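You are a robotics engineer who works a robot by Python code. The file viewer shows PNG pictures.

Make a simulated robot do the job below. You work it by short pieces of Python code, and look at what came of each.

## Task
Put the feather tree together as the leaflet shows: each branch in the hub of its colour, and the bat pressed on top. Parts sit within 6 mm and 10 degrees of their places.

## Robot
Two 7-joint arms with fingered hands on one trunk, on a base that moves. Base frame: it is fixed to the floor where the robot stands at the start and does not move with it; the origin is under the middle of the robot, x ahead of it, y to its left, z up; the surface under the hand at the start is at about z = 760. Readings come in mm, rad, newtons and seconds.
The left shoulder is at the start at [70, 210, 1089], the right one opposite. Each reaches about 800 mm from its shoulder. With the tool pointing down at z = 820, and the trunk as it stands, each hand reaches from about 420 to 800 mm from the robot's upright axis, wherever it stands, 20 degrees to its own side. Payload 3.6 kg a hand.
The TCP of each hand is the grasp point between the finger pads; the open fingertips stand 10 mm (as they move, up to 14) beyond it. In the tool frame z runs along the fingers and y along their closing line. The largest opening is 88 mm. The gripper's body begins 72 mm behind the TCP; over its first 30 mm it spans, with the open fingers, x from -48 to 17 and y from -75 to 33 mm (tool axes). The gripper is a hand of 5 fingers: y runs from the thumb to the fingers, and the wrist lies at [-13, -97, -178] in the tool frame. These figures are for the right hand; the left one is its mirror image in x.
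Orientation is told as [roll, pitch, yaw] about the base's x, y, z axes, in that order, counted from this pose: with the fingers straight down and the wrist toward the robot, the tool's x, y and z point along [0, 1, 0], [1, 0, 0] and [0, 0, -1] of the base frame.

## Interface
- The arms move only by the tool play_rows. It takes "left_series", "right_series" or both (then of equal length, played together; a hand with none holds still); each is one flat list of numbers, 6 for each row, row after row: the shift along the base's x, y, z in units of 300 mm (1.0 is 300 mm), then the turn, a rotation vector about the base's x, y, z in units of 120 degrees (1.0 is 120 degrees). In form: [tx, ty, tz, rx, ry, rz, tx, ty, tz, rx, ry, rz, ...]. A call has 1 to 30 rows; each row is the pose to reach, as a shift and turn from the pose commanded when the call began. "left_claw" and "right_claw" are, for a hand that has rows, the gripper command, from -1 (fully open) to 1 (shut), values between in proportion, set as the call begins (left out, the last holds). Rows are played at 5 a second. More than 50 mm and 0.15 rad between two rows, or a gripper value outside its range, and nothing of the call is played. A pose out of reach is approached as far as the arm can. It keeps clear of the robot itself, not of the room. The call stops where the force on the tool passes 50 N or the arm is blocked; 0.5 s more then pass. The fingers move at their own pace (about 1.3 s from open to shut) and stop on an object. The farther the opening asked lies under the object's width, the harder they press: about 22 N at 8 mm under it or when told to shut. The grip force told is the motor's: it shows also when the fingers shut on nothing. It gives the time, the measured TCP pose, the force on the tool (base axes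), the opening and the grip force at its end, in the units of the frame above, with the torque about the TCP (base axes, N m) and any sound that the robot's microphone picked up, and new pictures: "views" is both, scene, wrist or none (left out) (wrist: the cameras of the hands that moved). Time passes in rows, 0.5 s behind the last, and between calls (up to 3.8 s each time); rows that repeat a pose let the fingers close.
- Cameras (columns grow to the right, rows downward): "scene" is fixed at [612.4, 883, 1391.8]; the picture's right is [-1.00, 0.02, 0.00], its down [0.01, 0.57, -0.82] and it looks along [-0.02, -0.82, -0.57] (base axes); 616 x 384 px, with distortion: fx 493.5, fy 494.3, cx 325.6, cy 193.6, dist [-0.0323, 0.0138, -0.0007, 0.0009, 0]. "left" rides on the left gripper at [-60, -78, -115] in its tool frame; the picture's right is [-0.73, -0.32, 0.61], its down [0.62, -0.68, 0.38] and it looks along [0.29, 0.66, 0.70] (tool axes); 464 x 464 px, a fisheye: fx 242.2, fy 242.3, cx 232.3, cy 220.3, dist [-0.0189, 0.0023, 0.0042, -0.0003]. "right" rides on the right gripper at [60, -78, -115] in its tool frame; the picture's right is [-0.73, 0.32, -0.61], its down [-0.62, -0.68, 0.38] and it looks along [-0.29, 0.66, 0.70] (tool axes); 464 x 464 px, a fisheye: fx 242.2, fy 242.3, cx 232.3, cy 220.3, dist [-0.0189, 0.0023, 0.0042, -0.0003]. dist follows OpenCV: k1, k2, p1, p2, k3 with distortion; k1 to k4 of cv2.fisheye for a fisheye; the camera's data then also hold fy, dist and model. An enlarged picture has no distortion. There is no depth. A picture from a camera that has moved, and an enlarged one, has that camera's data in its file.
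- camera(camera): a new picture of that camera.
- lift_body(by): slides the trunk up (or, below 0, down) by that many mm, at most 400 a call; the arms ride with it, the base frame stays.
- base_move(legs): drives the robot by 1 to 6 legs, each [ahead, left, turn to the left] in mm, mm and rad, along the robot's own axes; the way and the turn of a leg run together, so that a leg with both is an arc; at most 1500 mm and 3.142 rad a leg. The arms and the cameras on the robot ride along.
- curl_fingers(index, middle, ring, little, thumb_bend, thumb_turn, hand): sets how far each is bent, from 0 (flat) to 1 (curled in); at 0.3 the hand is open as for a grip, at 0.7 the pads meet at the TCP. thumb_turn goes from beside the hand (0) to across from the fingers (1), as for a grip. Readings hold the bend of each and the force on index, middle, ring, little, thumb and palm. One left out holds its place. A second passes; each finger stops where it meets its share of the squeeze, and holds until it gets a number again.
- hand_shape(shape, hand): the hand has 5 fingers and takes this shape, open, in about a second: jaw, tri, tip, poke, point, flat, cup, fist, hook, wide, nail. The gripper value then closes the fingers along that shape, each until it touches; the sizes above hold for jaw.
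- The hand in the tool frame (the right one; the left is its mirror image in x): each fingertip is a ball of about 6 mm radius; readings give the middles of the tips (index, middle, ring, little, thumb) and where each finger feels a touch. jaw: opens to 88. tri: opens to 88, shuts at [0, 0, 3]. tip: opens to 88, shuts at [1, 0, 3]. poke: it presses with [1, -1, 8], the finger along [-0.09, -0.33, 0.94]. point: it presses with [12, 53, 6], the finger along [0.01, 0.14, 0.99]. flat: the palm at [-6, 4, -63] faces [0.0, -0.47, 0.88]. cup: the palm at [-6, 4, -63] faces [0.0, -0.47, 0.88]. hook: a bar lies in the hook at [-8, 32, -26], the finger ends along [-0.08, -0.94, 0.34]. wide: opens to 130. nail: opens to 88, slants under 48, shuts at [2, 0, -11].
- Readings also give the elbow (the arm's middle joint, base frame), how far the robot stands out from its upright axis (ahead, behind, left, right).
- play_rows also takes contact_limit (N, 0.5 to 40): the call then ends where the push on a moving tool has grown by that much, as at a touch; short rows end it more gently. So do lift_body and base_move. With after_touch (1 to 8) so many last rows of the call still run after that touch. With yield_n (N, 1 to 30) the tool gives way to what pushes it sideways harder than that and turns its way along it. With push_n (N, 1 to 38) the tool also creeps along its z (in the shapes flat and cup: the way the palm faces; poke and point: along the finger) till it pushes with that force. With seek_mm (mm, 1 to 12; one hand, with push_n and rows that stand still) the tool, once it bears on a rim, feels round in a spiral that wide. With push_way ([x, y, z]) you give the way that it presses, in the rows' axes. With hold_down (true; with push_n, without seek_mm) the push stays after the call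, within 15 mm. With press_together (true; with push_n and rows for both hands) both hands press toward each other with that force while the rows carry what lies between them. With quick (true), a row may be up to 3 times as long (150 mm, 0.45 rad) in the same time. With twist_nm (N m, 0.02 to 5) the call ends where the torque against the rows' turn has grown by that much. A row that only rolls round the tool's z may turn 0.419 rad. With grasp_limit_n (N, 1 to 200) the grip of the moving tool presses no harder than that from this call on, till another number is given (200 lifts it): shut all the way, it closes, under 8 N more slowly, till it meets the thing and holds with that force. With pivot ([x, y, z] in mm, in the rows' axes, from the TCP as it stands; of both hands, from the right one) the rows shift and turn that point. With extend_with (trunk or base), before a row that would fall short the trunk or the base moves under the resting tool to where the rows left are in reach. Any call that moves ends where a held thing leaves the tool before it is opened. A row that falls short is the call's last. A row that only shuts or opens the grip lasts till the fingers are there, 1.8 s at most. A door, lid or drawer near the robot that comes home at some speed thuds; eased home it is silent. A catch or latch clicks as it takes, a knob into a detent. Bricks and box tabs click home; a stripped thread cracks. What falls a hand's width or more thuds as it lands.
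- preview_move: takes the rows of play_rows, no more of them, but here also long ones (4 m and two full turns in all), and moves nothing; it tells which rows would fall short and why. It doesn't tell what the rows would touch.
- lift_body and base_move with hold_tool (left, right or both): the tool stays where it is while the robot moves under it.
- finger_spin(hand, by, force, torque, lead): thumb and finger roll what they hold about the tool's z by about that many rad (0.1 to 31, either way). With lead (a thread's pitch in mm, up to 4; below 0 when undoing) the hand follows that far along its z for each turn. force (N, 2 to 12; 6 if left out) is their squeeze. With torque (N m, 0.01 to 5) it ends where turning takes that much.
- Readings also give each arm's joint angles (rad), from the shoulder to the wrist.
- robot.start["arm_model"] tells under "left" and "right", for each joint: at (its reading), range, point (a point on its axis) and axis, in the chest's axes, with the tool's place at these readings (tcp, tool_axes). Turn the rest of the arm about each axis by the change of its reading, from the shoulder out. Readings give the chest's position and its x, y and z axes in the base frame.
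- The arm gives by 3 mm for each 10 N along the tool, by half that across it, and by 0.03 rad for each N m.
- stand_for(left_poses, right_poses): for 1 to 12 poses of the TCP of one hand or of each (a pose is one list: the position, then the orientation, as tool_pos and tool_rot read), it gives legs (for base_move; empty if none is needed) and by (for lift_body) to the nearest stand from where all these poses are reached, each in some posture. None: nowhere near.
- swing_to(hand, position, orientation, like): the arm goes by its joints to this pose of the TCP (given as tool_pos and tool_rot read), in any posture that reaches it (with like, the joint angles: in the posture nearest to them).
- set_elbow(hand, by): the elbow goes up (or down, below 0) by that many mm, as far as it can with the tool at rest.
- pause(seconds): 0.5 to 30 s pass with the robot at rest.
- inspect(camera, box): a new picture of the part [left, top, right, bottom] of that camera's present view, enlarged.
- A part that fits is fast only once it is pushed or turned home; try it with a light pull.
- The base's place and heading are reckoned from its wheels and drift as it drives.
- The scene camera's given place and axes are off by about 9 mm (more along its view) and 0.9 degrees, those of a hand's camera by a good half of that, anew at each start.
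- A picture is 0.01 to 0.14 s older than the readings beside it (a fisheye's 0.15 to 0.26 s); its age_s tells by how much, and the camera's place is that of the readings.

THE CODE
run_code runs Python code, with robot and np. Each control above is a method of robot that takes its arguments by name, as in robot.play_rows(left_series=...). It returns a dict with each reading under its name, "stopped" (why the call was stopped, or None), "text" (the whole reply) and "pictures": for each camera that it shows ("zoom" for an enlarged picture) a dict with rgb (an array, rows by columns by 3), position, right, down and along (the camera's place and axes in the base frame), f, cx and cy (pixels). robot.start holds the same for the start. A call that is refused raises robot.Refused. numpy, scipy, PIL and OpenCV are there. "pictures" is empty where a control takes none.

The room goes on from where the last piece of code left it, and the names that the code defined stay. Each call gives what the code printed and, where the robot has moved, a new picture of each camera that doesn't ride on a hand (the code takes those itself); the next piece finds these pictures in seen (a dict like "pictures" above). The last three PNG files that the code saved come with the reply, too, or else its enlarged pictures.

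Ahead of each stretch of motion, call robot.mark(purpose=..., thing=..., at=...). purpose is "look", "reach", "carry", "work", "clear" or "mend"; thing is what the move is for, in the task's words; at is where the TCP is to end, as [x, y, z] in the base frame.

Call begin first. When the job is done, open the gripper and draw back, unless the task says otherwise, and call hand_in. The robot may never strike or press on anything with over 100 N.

Request:
begin()

```text
The code runs in /workdir/runs/start0.
clock: 0.0
left_tool_pos: [525.6, 225.0, 1030.0]
left_tool_rot: [0.001, 0.0, -0.001]
left_force: [-0.4, 1.0, 0.1]
left_ft_torque: [-0.01, 0.0, -0.02]
left_grip_width: 87.5
left_grasp_force: 0.0
left_shape: jaw
left_bend: [0.3, 0.3, 0.3, 0.3, 0.3, 0.97]
left_finger forces: [0.0, 0.0, 0.0, 0.0, 0.0, 0.1]
left_fingertips: [[-5.4, 48.7, 1.4], [8.6, 50.0, 3.3], [23.1, 50.2, 0.1], [35.6, 48.6, -16.1], [0.0, -50.4, 0.7]]
left_joint angles: [1.848, 1.028, -1.51, 1.979, 1.292, -1.412, 0.969]
left_elbow: [243.2, 458.8, 1141.5]
right_tool_pos: [494.0, -181.4, 1035.5]
right_tool_rot: [-0.001, 0.002, -0.002]
right_force: [-0.4, 0.4, -1.0]
right_ft_torque: [0.02, -0.02, 0.01]
right_grip_width: 87.5
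right_grasp_force: 0.1
right_shape: jaw
right_bend: [0.3, 0.3, 0.3, 0.3, 0.3, 0.97]
right_finger forces: [0.0, 0.0, 0.0, 0.0, 0.0, 0.0]
right_fingertips: [[4.6, 49.3, 1.9], [-9.4, 50.0, 2.6], [-22.8, 50.4, 0.4], [-36.1, 48.0, -16.7], [-0.3, -50.0, 1.5]]
right_joint angles: [2.019, 0.962, -1.662, 2.101, 1.342, -1.412, 1.164]
right_elbow: [250.2, -444.1, 1171.0]
trunk travel left (down, up): [-625.0, 315.0]
robot x, y, heading: [-0.6, -3.8, 0.002]
stands out: [590.0, 267.0, 524.0, 509.0]
chest position: [3.2, -0.6, 1088.6]
chest axes: [[1.0, 0.0, -0.0027], [0.0, 1.0, -0.0001], [0.0027, 0.0001, 1.0]]
at 0 s; pictures: scene
```

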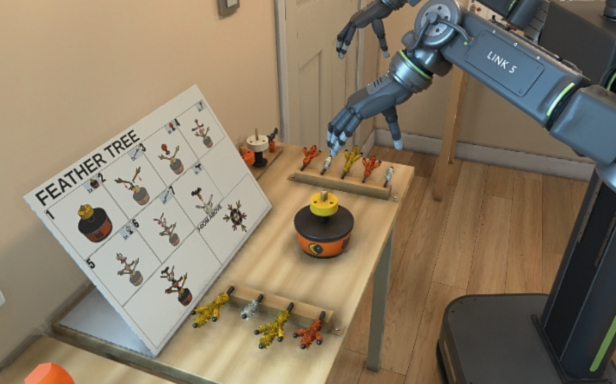

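```python
from PIL import Image
import os
print(robot.start.keys())
def save(p,name):
    Image.fromarray(np.asarray(p['rgb']).astype(np.uint8)).save(name)
r=robot.inspect(camera='scene',box=[20,80,280,360])
print(r['text']); z=r['pictures']['zoom']; print({k:(v if k!='rgb' else v.shape) for k,v in z.items()})
save(z,'leaf.png')
r=robot.camera(camera='left'); save(r['pictures']['left'],'L.png'); print(r['text']);print({k:(v if k!='rgb' else v.shape) for k,v in r['pictures']['left'].items()})
r=robot.camera(camera='right'); save(r['pictures']['right'],'R.png')
```

```text
dict_keys(['stopped', 'text', 'clock', 'left_tool_pos', 'left_tool_rot', 'left_force', 'left_ft_torque', 'left_grip_width', 'left_grasp_force', 'left_shape', 'left_bend', 'left_finger forces', 'left_fingertips', 'left_joint angles', 'left_elbow', 'right_tool_pos', 'right_tool_rot', 'right_force', 'right_ft_torque', 'right_grip_width', 'right_grasp_force', 'right_shape', 'right_bend', 'right_finger forces', 'right_fingertips', 'right_joint angles', 'right_elbow', 'trunk travel left (down, up)', 'robot x, y, heading', 'stands out', 'chest position', 'chest axes', 'pictures', 'arm_model'])
1.36 times; it has an f, cx and cy of its own
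{'position': array([ 612.4,  883. , 1391.8]), 'right': array([-0.9997,  0.023 ,  0.    ]), 'down': array([ 0.0131,  0.5672, -0.8235]), 'along': array([-0.019 , -0.8232, -0.5674]), 'f': 670.4, 'cx': 453.6, 'cy': 155.7, 'age_s': 0.096, 'rgb': (385, 616, 3)}
taken
{'position': array([ 447.5,  165.2, 1144.7]), 'right': array([-0.3235, -0.7261, -0.6068]), 'down': array([-0.6811,  0.6237, -0.3833]), 'along': array([ 0.6568,  0.2894, -0.6963]), 'f': 242.2, 'cx': 232.3, 'cy': 220.3, 'fy': 242.3, 'dist': array([-0.0189,  0.0023,  0.0042, -0.0003]), 'model': 'fisheye', 'age_s': 0.177, 'rgb': (464, 464, 3)}
at 0 s; pictures: leaf.png, L.png, R.png
```

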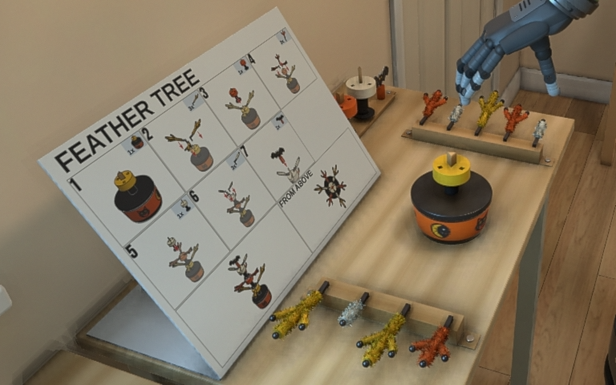

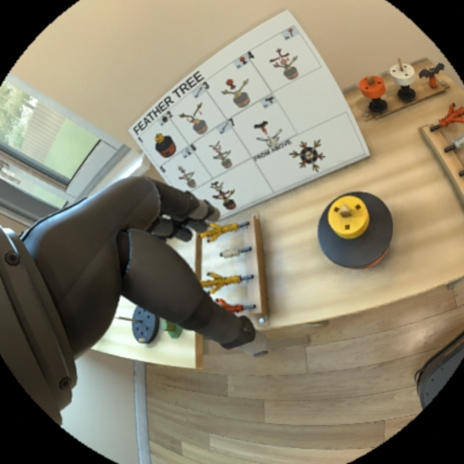

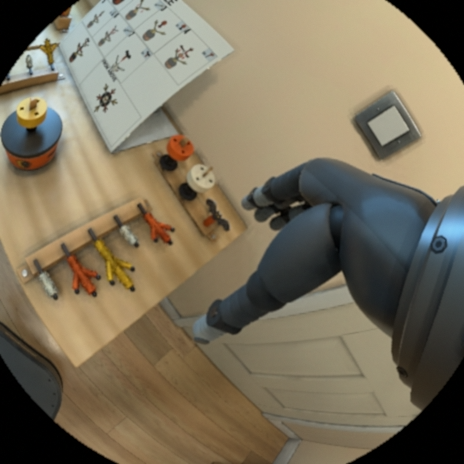

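```python
def zoom(cam,box,name):
    r=robot.inspect(camera=cam,box=box); z=r['pictures']['zoom']; save(z,name); return z
z1=zoom('left',[140,70,260,190],'a.png')
z2=zoom('left',[220,20,340,140],'b.png')
z3=zoom('left',[240,90,370,200],'c.png')
print(z1['rgb'].shape)
```

```text
(464, 464, 3)
at 0 s; pictures: a.png, b.png, c.png
```

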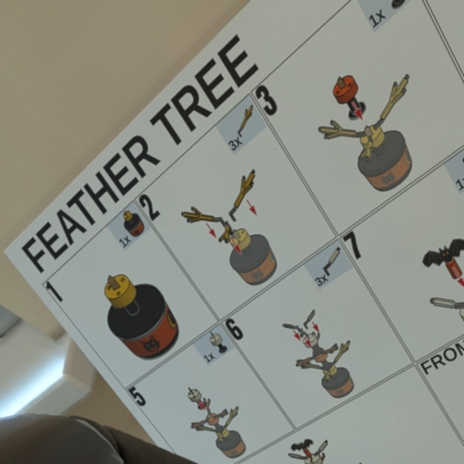

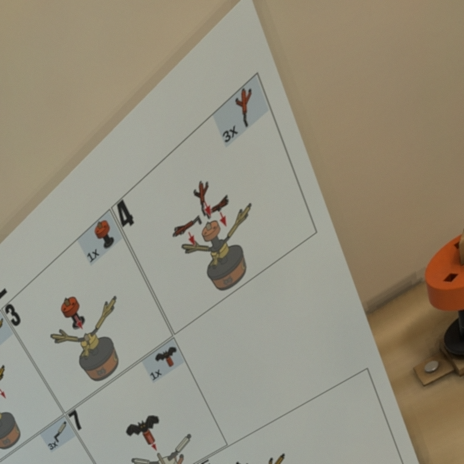

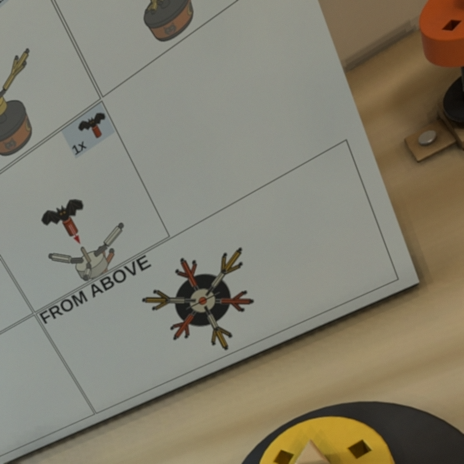

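```python
z1=zoom('left',[170,90,230,150],'a.png')
z2=zoom('left',[210,60,270,120],'b.png')
z3=zoom('left',[275,120,340,185],'c.png')
```

```text
at 0 s; pictures: a.png, b.png, c.png
```

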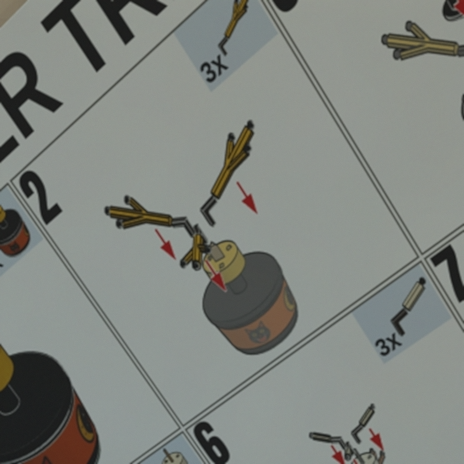

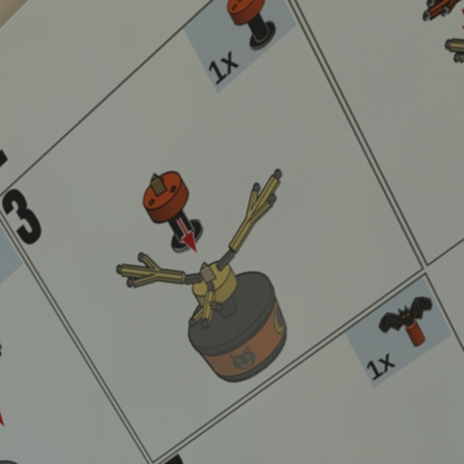

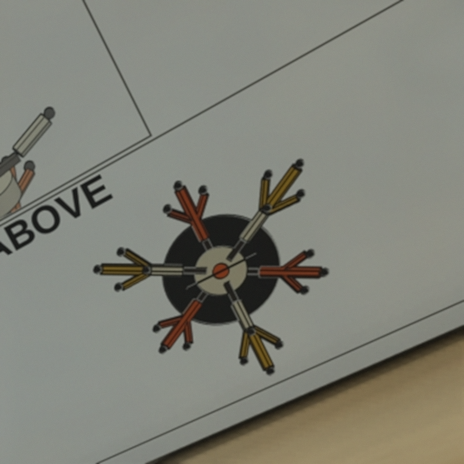

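```python
z1=zoom('left',[250,35,315,100],'a.png')
z2=zoom('left',[165,125,245,205],'b.png')
z3=zoom('left',[190,160,260,230],'c.png')
```

```text
at 0 s; pictures: a.png, b.png, c.png
```

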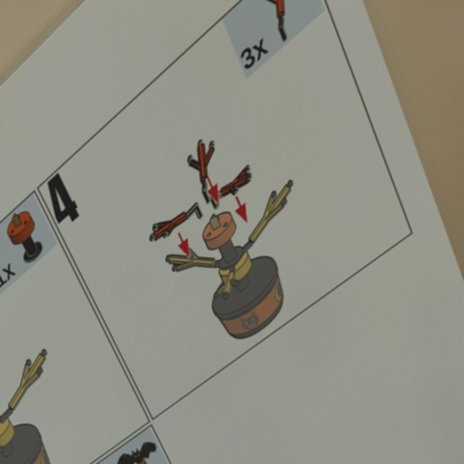

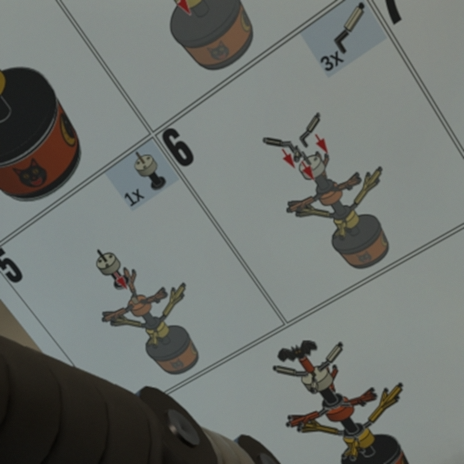

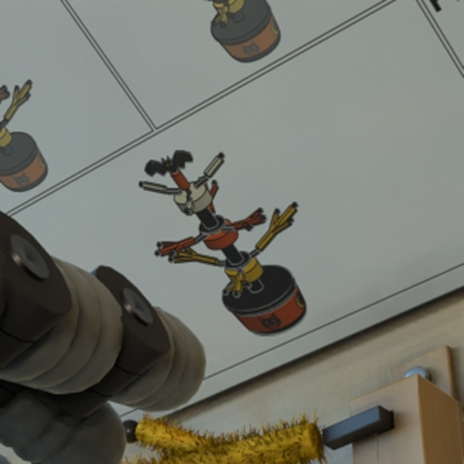

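```python
z1=zoom('left',[310,180,400,270],'a.png')
z2=zoom('right',[150,130,250,245],'b.png')
z3=zoom('left',[355,45,455,125],'c.png')
```

```text
at 0 s; pictures: a.png, b.png, c.png
```

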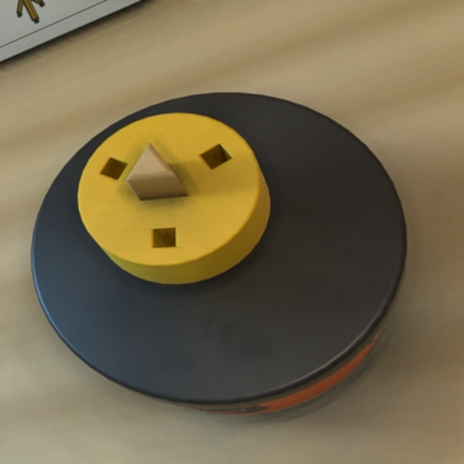

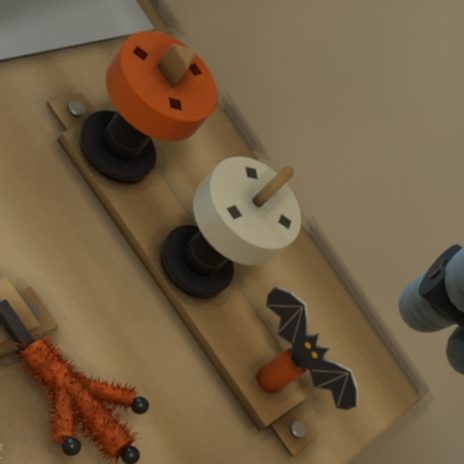

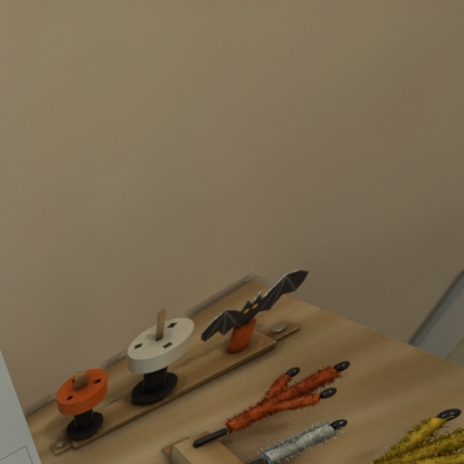

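```python
z1=zoom('right',[10,185,185,320],'a.png')
z2=zoom('left',[180,205,290,335],'b.png')
z3=zoom('scene',[180,275,345,370],'c.png')
```

```text
at 0 s; pictures: a.png, b.png, c.png
```

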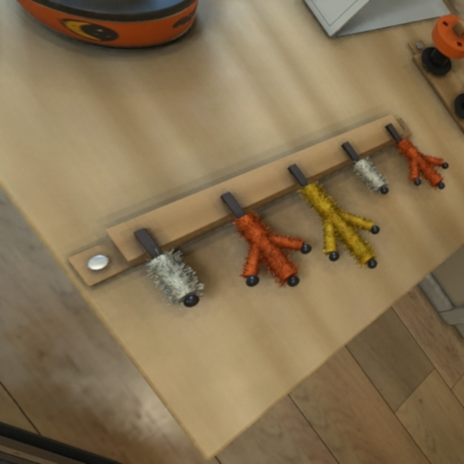

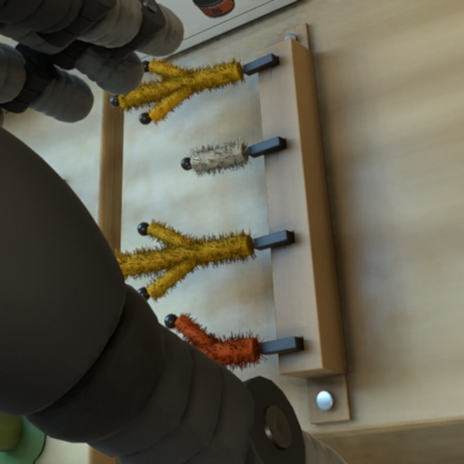

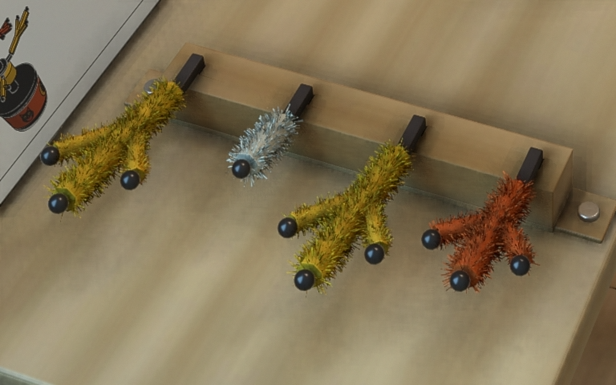

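```python
z1=zoom('scene',[270,180,380,265],'a.png')
z2=zoom('scene',[280,135,410,210],'b.png')
z3=zoom('scene',[215,115,305,185],'c.png')
```

```text
at 0 s; pictures: a.png, b.png, c.png
```

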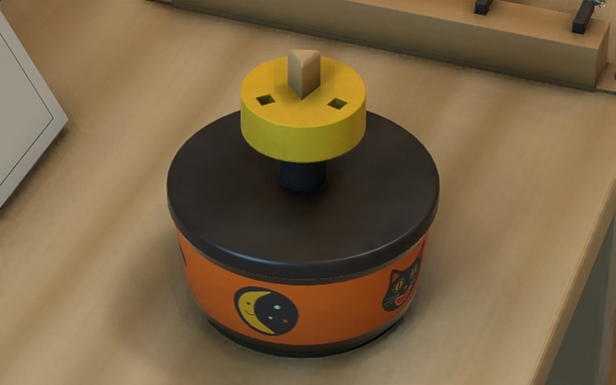

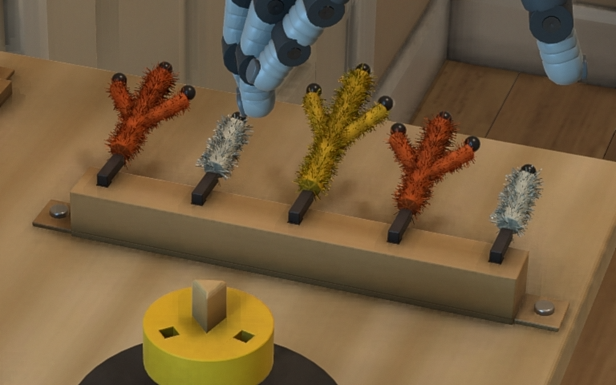

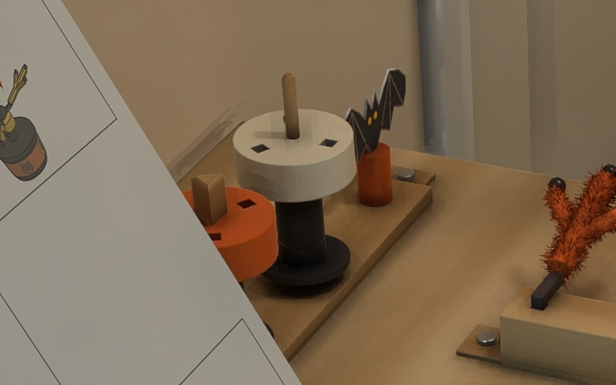

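```python
import cv2
from scipy.spatial.transform import Rotation as Rot
from scipy.optimize import least_squares
np.set_printoptions(precision=2,suppress=True,linewidth=160)
R0=np.array([[0,1,0],[1,0,0],[0,0,-1.]]).T
def rpy2R(rpy): return Rot.from_euler('xyz',rpy).as_matrix()@R0
def R2rpy(R): return Rot.from_matrix(R@R0.T).as_euler('xyz')
def camR(p): return np.array([p['right'],p['down'],p['along']]).T
def ray(p,u,v):
    x=(u-p['cx'])/p['f']; y=(v-p['cy'])/p.get('fy',p['f'])
    if p.get('model')=='fisheye':
        td=np.hypot(x,y); t=td; k=p['dist']
        for _ in range(20): t=td/(1+k[0]*t**2+k[1]*t**4+k[2]*t**6+k[3]*t**8)
        d=np.array([np.sin(t)*x/max(td,1e-9),np.sin(t)*y/max(td,1e-9),np.cos(t)])
    elif 'dist' in p:
        q=cv2.undistortPoints(np.array([[[x,y]]],float),np.eye(3),np.array(p['dist'],float))[0,0]; d=np.array([q[0],q[1],1])
    else: d=np.array([x,y,1])
    d=camR(p)@d; return np.array(p['position'],float),d/np.linalg.norm(d)
def proj(p,X):
    X=np.atleast_2d(X); c=(X-p['position'])@camR(p)
    if p.get('model')=='fisheye':
        r=np.hypot(c[:,0],c[:,1]); t=np.arctan2(r,c[:,2]); k=p['dist']
        td=t*(1+k[0]*t**2+k[1]*t**4+k[2]*t**6+k[3]*t**8); x=td*c[:,0]/r; y=td*c[:,1]/r
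    else:
        x=c[:,0]/c[:,2]; y=c[:,1]/c[:,2]
        if 'dist' in p:
            k1,k2,p1,p2,k3=p['dist']; r2=x*x+y*y; g=1+k1*r2+k2*r2**2+k3*r2**3
            x,y=x*g+2*p1*x*y+p2*(r2+2*x*x), y*g+p1*(r2+2*y*y)+2*p2*x*y
    return np.stack([x*p['f']+p['cx'],y*p.get('fy',p['f'])+p['cy']],1)
def tri(rays):
    A=np.zeros((3,3));b=np.zeros(3)
    for o,d in rays:
        M=np.eye(3)-np.outer(d,d);A+=M;b+=M@o
    X=np.linalg.solve(A,b)
    return X,[np.linalg.norm(np.cross(X-o,d)) for o,d in rays]
def onz(r,z):
    o,d=r; return o+d*(z-o[2])/d[2]
full={}
for c in ['scene','left','right']:
    full[c]=robot.camera(camera=c)['pictures'][c]
Z={}
def zm(name,cam,cx,cy,w,up=2):
    h=w if cam!='scene' else w*384/616
    r=robot.inspect(camera=cam,box=[int(round(v)) for v in [cx-w/2,cy-h/2,cx+w/2,cy+h/2]]); z=dict(r['pictures']['zoom']); z['cam']=cam; Z[name]=z
    im=Image.fromarray(np.asarray(z['rgb']).astype(np.uint8))
    if up!=1: im=im.resize((im.width*up,im.height*up),Image.BICUBIC)
    im.save(name+'.png'); z['up']=up
    return z
def zray(name,u,v):
    z=Z[name]; up=z['up']; return ray(z,(u+0.5)/up-0.5,(v+0.5)/up-0.5)
for n,a in dict(h_s=('scene',324,205,70),h_l=('left',348,217,60),h_r=('right',32,113,60)).items():
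    z=zm(n,*a); print({k:(v if k!='rgb' else v.shape) for k,v in z.items()})
print(robot.start['arm_model'])
```

```text
{'position': array([ 612.4,  883. , 1391.8]), 'right': array([-1.  ,  0.02,  0.  ]), 'down': array([ 0.01,  0.57, -0.82]), 'along': array([-0.02, -0.82, -0.57]), 'f': 4316.2, 'cx': 321.9, 'cy': 92.7, 'age_s': 0.096, 'rgb': (385, 616, 3), 'cam': 'scene', 'up': 2}
{'position': array([ 447.5,  165.2, 1144.7]), 'right': array([-0.32, -0.73, -0.61]), 'down': array([-0.68,  0.62, -0.38]), 'along': array([ 0.66,  0.29, -0.7 ]), 'f': 1416.2, 'cx': -524.8, 'cy': 254.4, 'age_s': 0.177, 'rgb': (464, 464, 3), 'cam': 'left', 'up': 2}
{'position': array([ 415.5, -121. , 1149.7]), 'right': array([ 0.32, -0.73,  0.61]), 'down': array([-0.68, -0.62, -0.38]), 'along': array([ 0.66, -0.29, -0.7 ]), 'f': 267.3, 'cx': 573.1, 'cy': 573.1, 'age_s': 0.177, 'rgb': (464, 464, 3), 'cam': 'right', 'up': 2}
{'left': {'at': [1.84761, 1.02713, -1.51023, 1.97955, 1.29119, -1.41249, 0.96883], 'range': [[-1.15192, 2.96706], [-0.40143, 2.56563], [-2.56563, 2.56563], [0.03491, 2.51327], [-2.86234, 2.86234], [-1.41372, 1.41372], [-3.00197, 3.00197]], 'point': [[67.1, 142.2, 0.3], [67.1, 210.1, 0.4], [112.9, 288.9, 13.5], [243.0, 457.7, 52.7], [316.0, 398.7, 79.7], [423.1, 237.5, 121.9], [456.4, 237.5, 78.1]], 'axis': [[0.0, -1.0, -0.0001], [-0.2758, -0.0001, 0.9612], [-0.4972, -0.8558, -0.1428], [0.3251, -0.0311, -0.9452], [-0.5406, 0.8139, -0.2128], [-0.6561, -0.5662, -0.499], [-0.6052, -0.0002, 0.796]], 'slides': [False, False, False, False, False, False, False], 'tcp': [520.7, 224.9, -55.5], 'tool_axes': [[0.0, 1.0, 0.0002], [1.0, 0.0, 0.0043], [0.0043, 0.0002, -1.0]]}, 'right': {'at': [2.01882, 0.96115, -1.66138, 2.10173, 1.34129, -1.41249, 1.16483], 'range': [[-1.15192, 2.96706], [-0.40143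, 2.56563], [-2.56563, 2.56563], [0.03491, 2.51327], [-2.86234, 2.86234], [-1.41372, 1.41372], [-3.00197, 3.00197]], 'point': [[67.1, -142.5, 0.3], [67.1, -210.4, 0.3], [114.5, -285.9, 23.2], [247.7, -445.4, 84.8], [310.0, -373.0, 105.4], [390.6, -193.5, 127.2], [423.9, -193.5, 83.4]], 'axis': [[0.0, -1.0, -0.0001], [0.4356, 0.0001, -0.9001], [0.5154, -0.8199, 0.2493], [-0.3672, 0.0516, 0.9287], [0.4068, 0.9068, 0.1104], [0.731, -0.3957, 0.5559], [0.6051, -0.0007, -0.7962]], 'slides': [False, False, False, False, False, False, False], 'tcp': [488.2, -181.0, -50.2], 'tool_axes': [[0.0011, 1.0, -0.0001], [1.0, -0.0011, 0.0041], [0.0041, -0.0001, -1.0]]}}
at 0 s; pictures: h_s.png, h_l.png, h_r.png
```

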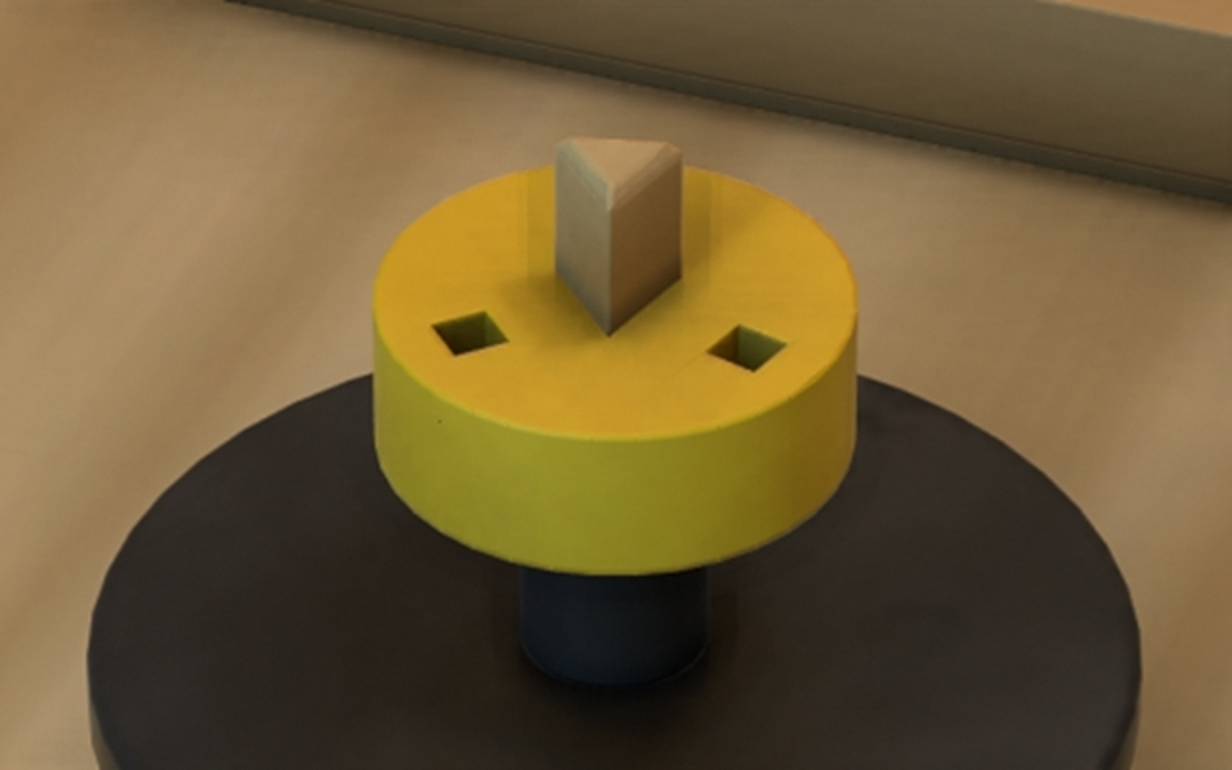

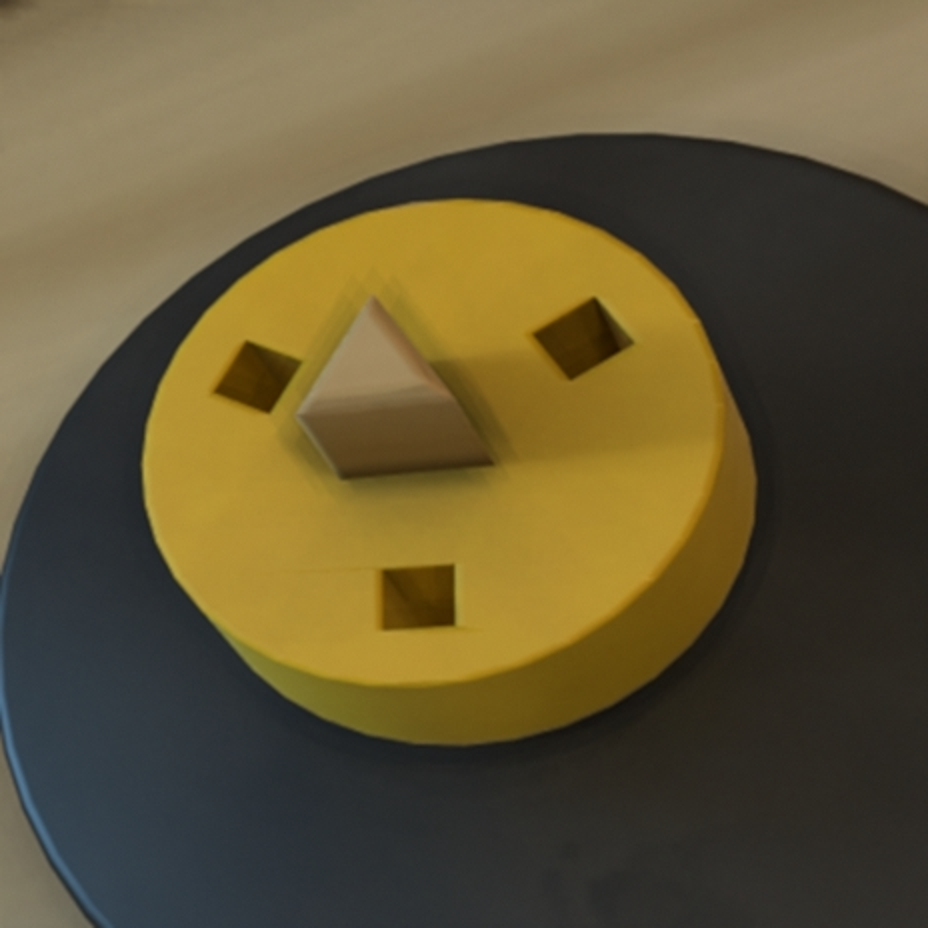

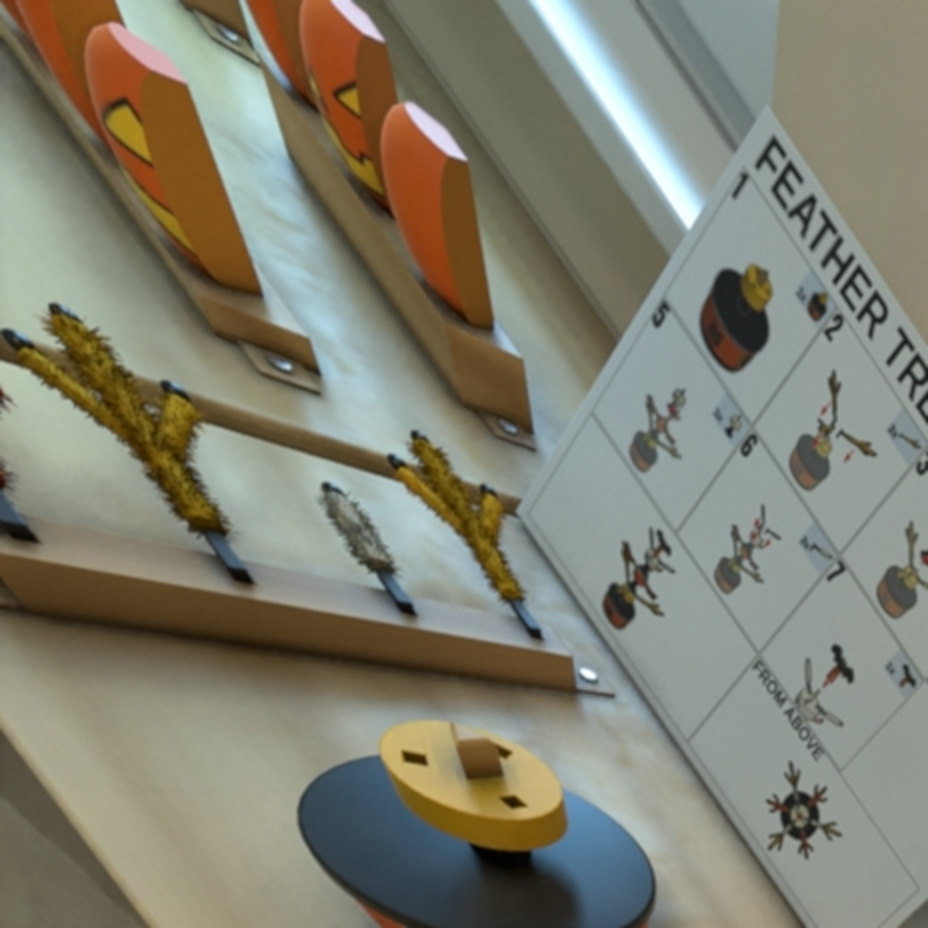

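```python
from PIL import ImageDraw
def fr(c,u,v): return ray(full[c],u,v)
# hub holes
hA=tri([zray('h_s',470,333),zray('h_l',258,376),zray('h_r',505,752)]);print(hA)
hB=tri([zray('h_s',747,348),zray('h_l',417,597),zray('h_r',414,758)]);print(hB)
hC=tri([zray('h_l',583,338),zray('h_r',514,801)]);print(hC)
for c in full: 
    im=Image.fromarray(full[c]['rgb'].astype(np.uint8)); im=im.resize((im.width*2,im.height*2),Image.BICUBIC); im.save(c+'_2x.png')
```

```text
(array([611.02, 142.08, 860.51]), [np.float64(3.143009593198535), np.float64(3.1488497979532184), np.float64(0.2865379040572244)])
(array([580.78, 145.97, 860.82]), [np.float64(4.142755789789672), np.float64(2.993062067912083), np.float64(1.2498669024883822)])
(array([590.82, 118.75, 861.18]), [np.float64(1.352717746722583), np.float64(1.3527177467224412)])
at 0 s; pictures: scene_2x.png, left_2x.png, right_2x.png
```

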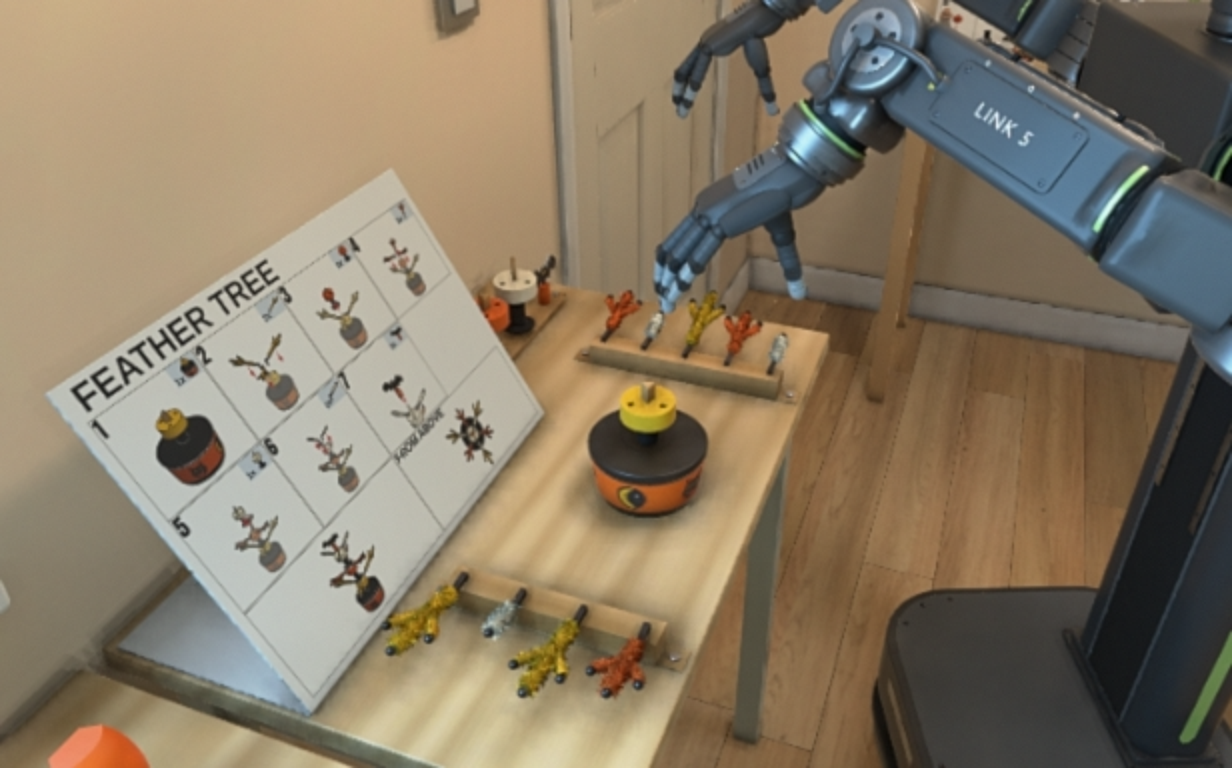

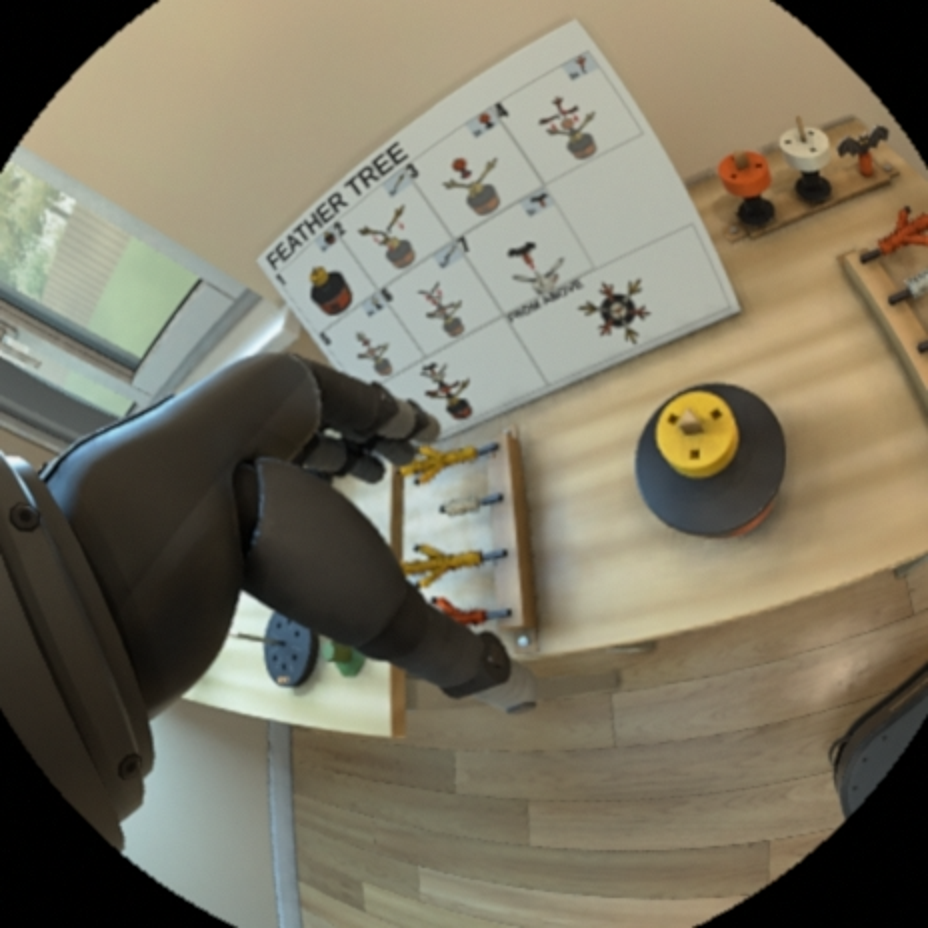

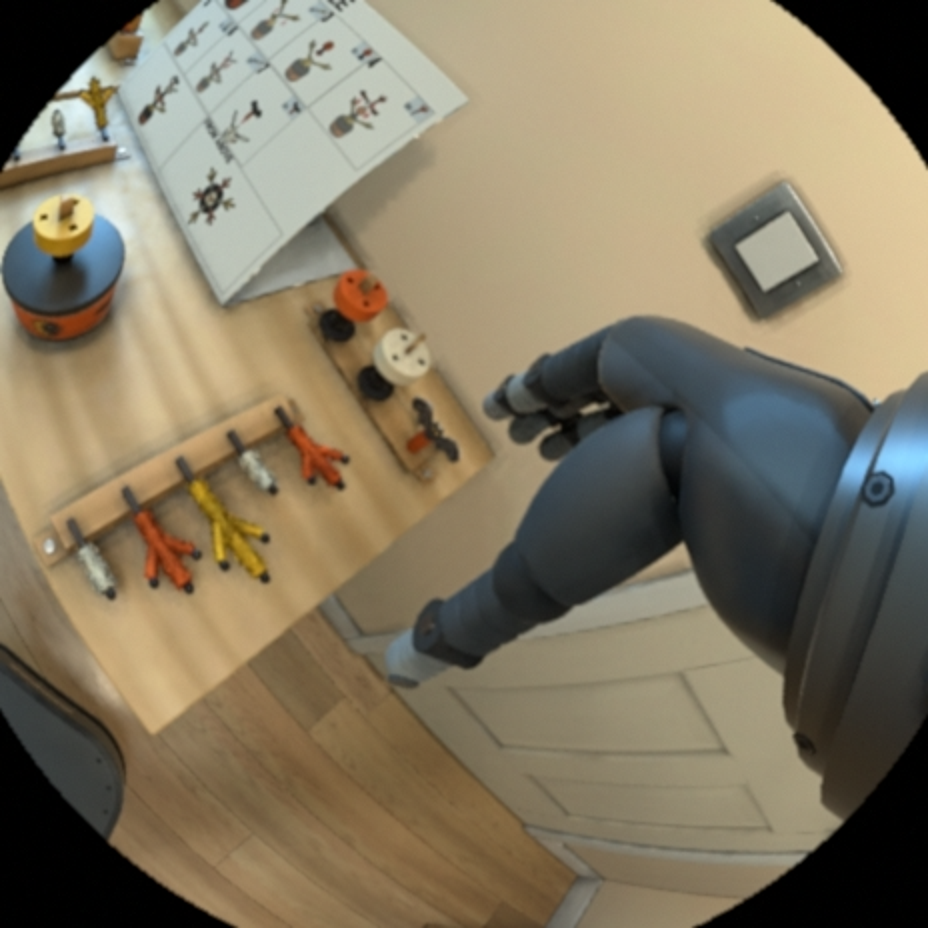

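```python
def vview(cam,d,half,size=300,cur=None,box_min=None):
    """virtual pinhole looking along base direction d (nominal camera), half = tan of half fov"""
    p=cur if cur is not None else robot.camera(camera=cam)['pictures'][cam]
    o=np.array(p['position'],float); d=d/np.linalg.norm(d)
    rt=np.cross(d,[0,0,1.]); 
    if np.linalg.norm(rt)<0.15: rt=np.cross(d,[1.,0,0])
    rt/=np.linalg.norm(rt); dn=np.cross(d,rt)
    f=size/2/half; c=(size-1)/2
    v=dict(position=o,right=rt,down=dn,along=d,f=f,cx=c,cy=c,cam=cam,nomR=camR(p))
    cs=np.array([o+100*(d+half*(a*rt+b*dn)) for a in(-1,0,1) for b in(-1,0,1)])
    uv=proj(p,cs); H,W=p['rgb'].shape[:2]
    l,t=np.floor(uv.min(0)-1); r_,b_=np.ceil(uv.max(0)+1)
    l=max(l,0);t=max(t,0);r_=min(r_,W);b_=min(b_,H)
    z=robot.inspect(camera=cam,box=[int(l),int(t),int(r_),int(b_)])['pictures']['zoom']
    uu,vv=np.meshgrid(np.arange(size),np.arange(size))
    D=d[None,None]+((uu-c)/f)[...,None]*rt+((vv-c)/f)[...,None]*dn
    q=proj(z,(np.array(z['position'])+100*D.reshape(-1,3))).reshape(size,size,2).astype(np.float32)
    v['rgb']=cv2.remap(np.asarray(z['rgb']).astype(np.uint8),q[...,0],q[...,1],cv2.INTER_CUBIC)
    v['zf']=z['f']
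    return v
def sheet(vs,name,cols=4,labels=None,gain=1.0,ticks=50):
    s=vs[0]['rgb'].shape[0]; rows=(len(vs)+cols-1)//cols
    im=Image.new('RGB',(cols*s,rows*s))
    for i,v in enumerate(vs):
        a=v['rgb']
        if gain!=1: a=(255*(a/255.)**(1/gain)).astype(np.uint8)
        t=Image.fromarray(a); dr=ImageDraw.Draw(t)
        if ticks:
            for k in range(0,s,ticks):
                dr.line([(k,0),(k,5)],fill='cyan');dr.line([(0,k),(5,k)],fill='cyan')
        dr.rectangle([0,0,s-1,s-1],outline='white')
        if labels: dr.text((8,8),str(labels[i]),fill='red')
        for P,col in v.get('marks',[]):
            dr.ellipse([P[0]-1.5,P[1]-1.5,P[0]+1.5,P[1]+1.5],fill=col)
        for (P,Q,col) in v.get('lines',[]):
            dr.line([tuple(P),tuple(Q)],fill=col)
        im.paste(t,((i%cols)*s,(i//cols)*s))
    im.save(name)
def f2(c,u,v): return fr(c,(u+.5)/2-.5,(v+.5)/2-.5)
rough={
'Lscr1':dict(scene=(675,660),left=(524,641)),
'Lscr2':dict(left=(508,435),right=(122,154)),
'Rscr1':dict(scene=(790,395),right=(49,546)),
'Rscr2':dict(scene=(585,354),right=(292,404)),
'Tscr1':dict(left=(733,236),right=(318,313)),
'Tscr2':dict(left=(887,168),right=(427,470),scene=(555,291)),
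'leafBR':dict(scene=(543,411),left=(740,310),right=(222,303)),
'leafTR':dict(scene=(391,169),left=(576,20),right=(468,99)),
'leafTL':dict(scene=(47,393),left=(258,261)),
'Lw':dict(scene=(489,634),left=(443,509),right=(57,110)),
'Ly1':dict(scene=(391,650),left=(403,472),right=(97,76)),
'Rw1':dict(scene=(783,335),right=(109,594)),
'Ry':dict(scene=(712,293),right=(263,578)),
'Ro2':dict(scene=(627,291),right=(340,486)),
'pin':dict(scene=(512,259),left=(798,119),right=(423,336)),
}
RP={}
for k,d in rough.items():
    X,e=tri([f2(c,*uv) for c,uv in d.items()]); RP[k]=X; print(k,X,np.round(e,1))
```

```text
Lscr1 [578.37 355.75 760.82] [3.3 3.3]
Lscr2 [779.78 278.73 754.51] [0.8 0.8]
Rscr1 [433.02 -20.14 756.51] [3.3 3.3]
Rscr2 [ 670.25 -106.71  760.69] [1.8 1.8]
Tscr1 [792.25 -61.03 750.43] [1.1 1.1]
Tscr2 [ 710.89 -259.62  761.99] [5.1 2.9 2.7]
leafBR [707.45  14.23 763.06] [3.  2.9 1.6]
leafTR [ 846.29  -38.71 1023.75] [2.9 2.8 1.4]
leafTL [ 994.46  352.57 1026.06] [1.8 1.8]
Lw [723.97 361.04 800.26] [3.2 1.7 1.4]
Ly1 [793.64 385.84 811.99] [3.  5.  2.2]
Rw1 [434.88 -84.55 795.65] [3.7 3.7]
Ry [ 511.94 -169.55  803.71] [2.9 2.9]
Ro2 [ 616.15 -183.55  799.62] [2.5 2.5]
pin [ 751.35 -161.22  860.89] [2.7 3.9 2.2]
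at 0 s; pictures: none, as the robot has not moved
```

```python
TV={}
for c in ['scene','left','right']:
    vs=[];lb=[]
    for k,d in rough.items():
        if c in d:
            o,dd=f2(c,*d[c]); dist=np.linalg.norm(RP[k]-o)
            v=vview(c,dd,15/dist,size=240,cur=full[c]); TV[(k,c)]=v; vs.append(v); lb.append(k)
    sheet(vs,'t_'+c+'.png',cols=5,labels=lb,ticks=40)
```

```text
at 0 s; pictures: t_scene.png, t_left.png, t_right.png
```

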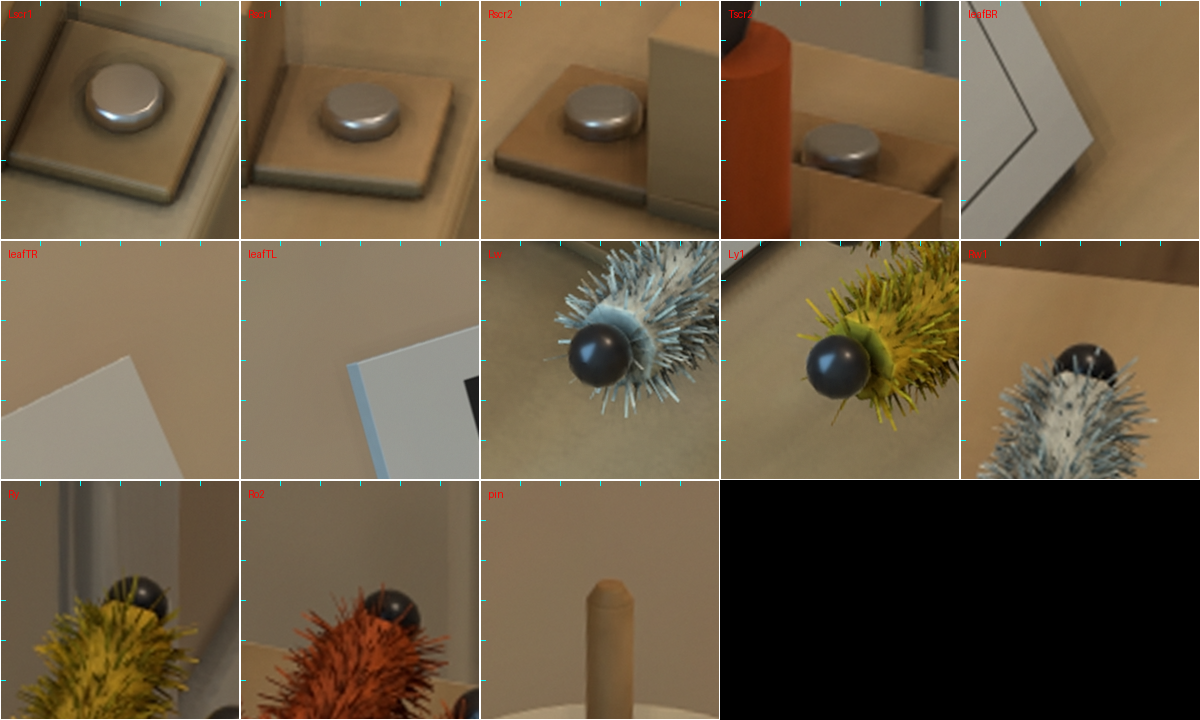

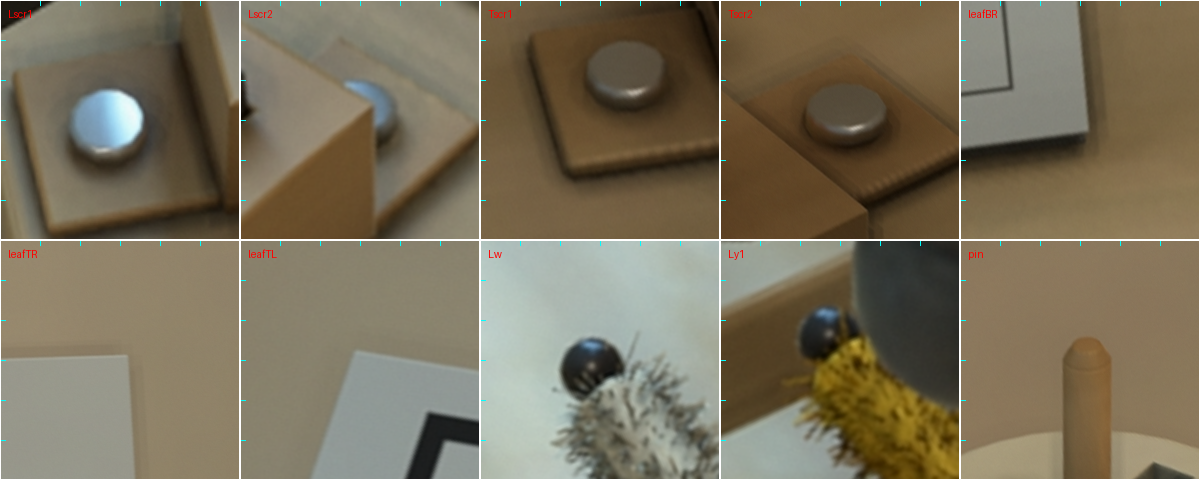

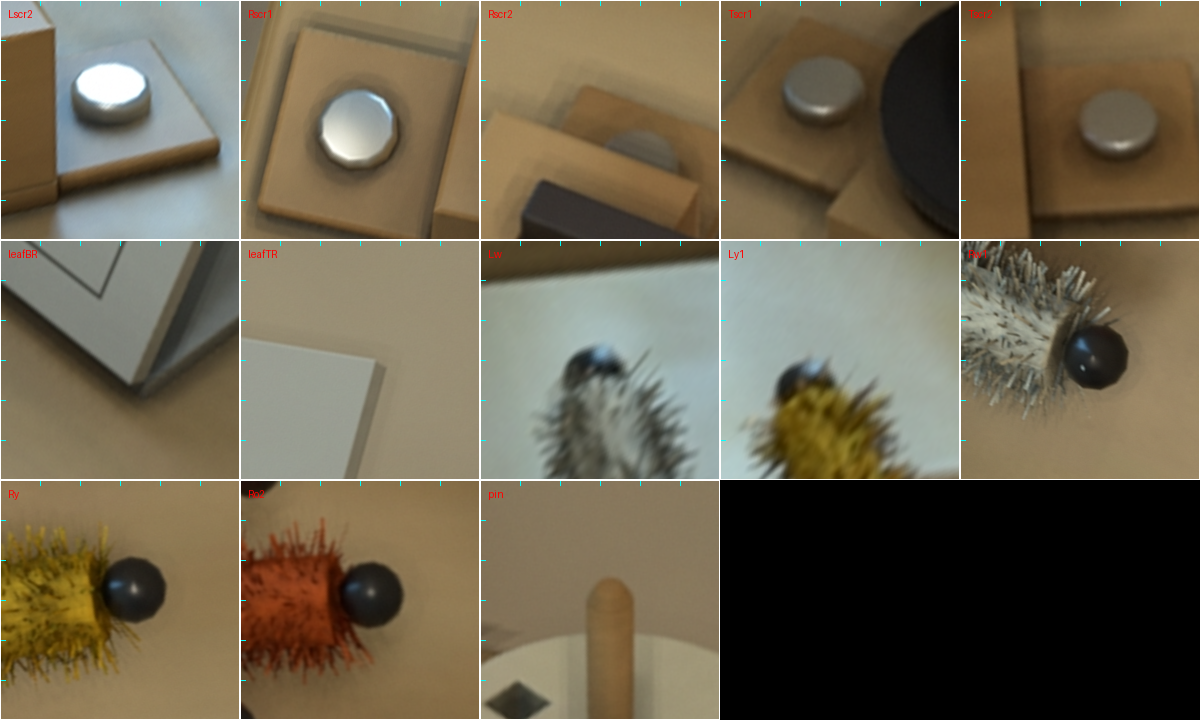

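```python
S0=robot.start
def pose(r,h): return np.array(r[h+'_tool_pos'],float), rpy2R(r[h+'_tool_rot'])
def tips(r,h):
    p,R=pose(r,h); return p+np.array(r[h+'_fingertips'])@R.T
picks={'scene':dict(Lscr1=(124,91),Rscr1=(360,106),Rscr2=(603,106),Tscr2=(842,142),leafBR=(1037,130),leafTR=(129,356),leafTL=(358,363),Lw=(600,355),Ly1=(838,367),Rw1=(1085,375),Ry=(136,607),Ro2=(390,620),pin=(610,585)),
'left':dict(Lscr1=(107,121),Tscr1=(626,68),Tscr2=(846,108),leafBR=(1012,89),leafTR=(127,355),leafTL=(355,351),Lw=(592,369),Ly1=(830,336),pin=(1087,344)),
'right':dict(Rscr1=(359,126),Tscr1=(824,85),Tscr2=(1118,119),leafBR=(101,297),leafTR=(376,360),Lw=(596,377),Ly1=(807,390),Rw1=(1097,357),Ry=(134,590),Ro2=(372,595),pin=(610,585))}
OBS=[]  # (name, cam, nominal origin, nominal camR, dir in nominal cam frame)
def addobs(name,v,u,w,sig=0.3):
    o,d=ray(v,u,w); R=v['nomR'] if 'nomR' in v else camR(v)
    OBS.append(dict(name=name,cam=v['cam'],o=o,R=R,d=R.T@d,sig=sig))
for c,d in picks.items():
    for k,(u,w) in d.items(): addobs(k,TV[(k,c)],u%240,w%240)
def addz(name,zn,u,w):
    z=Z[zn]; addobs(name,z,(u+.5)/2-.5,(w+.5)/2-.5)
for n,zn,uv in [('hA','h_s',(470,333)),('hA','h_l',(258,376)),('hB','h_s',(747,348)),('hB','h_l',(417,597)),('hB','h_r',(414,758)),('hC','h_l',(583,338)),('hC','h_r',(514,801))]: addz(n,zn,*uv)
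vs=[];lb=[];FV={}
for c,h,i in [('scene','left',4),('scene','left',1),('scene','right',4),('scene','right',1),('left','left',4),('left','left',0),('right','right',4),('right','right',0)]:
    T=tips(S0,h); o=np.array(full[c]['position']); dist=np.linalg.norm(T[i]-o)
    v=vview(c,T[i]-o,30/dist,size=300,cur=full[c]); v['marks']=[(q,'red') for q in proj(v,T)]; FV[(c,h,i)]=v; vs.append(v); lb.append((c,h,i))
sheet(vs,'tips.png',cols=4,labels=lb)
```

```text
at 0 s; pictures: tips.png
```

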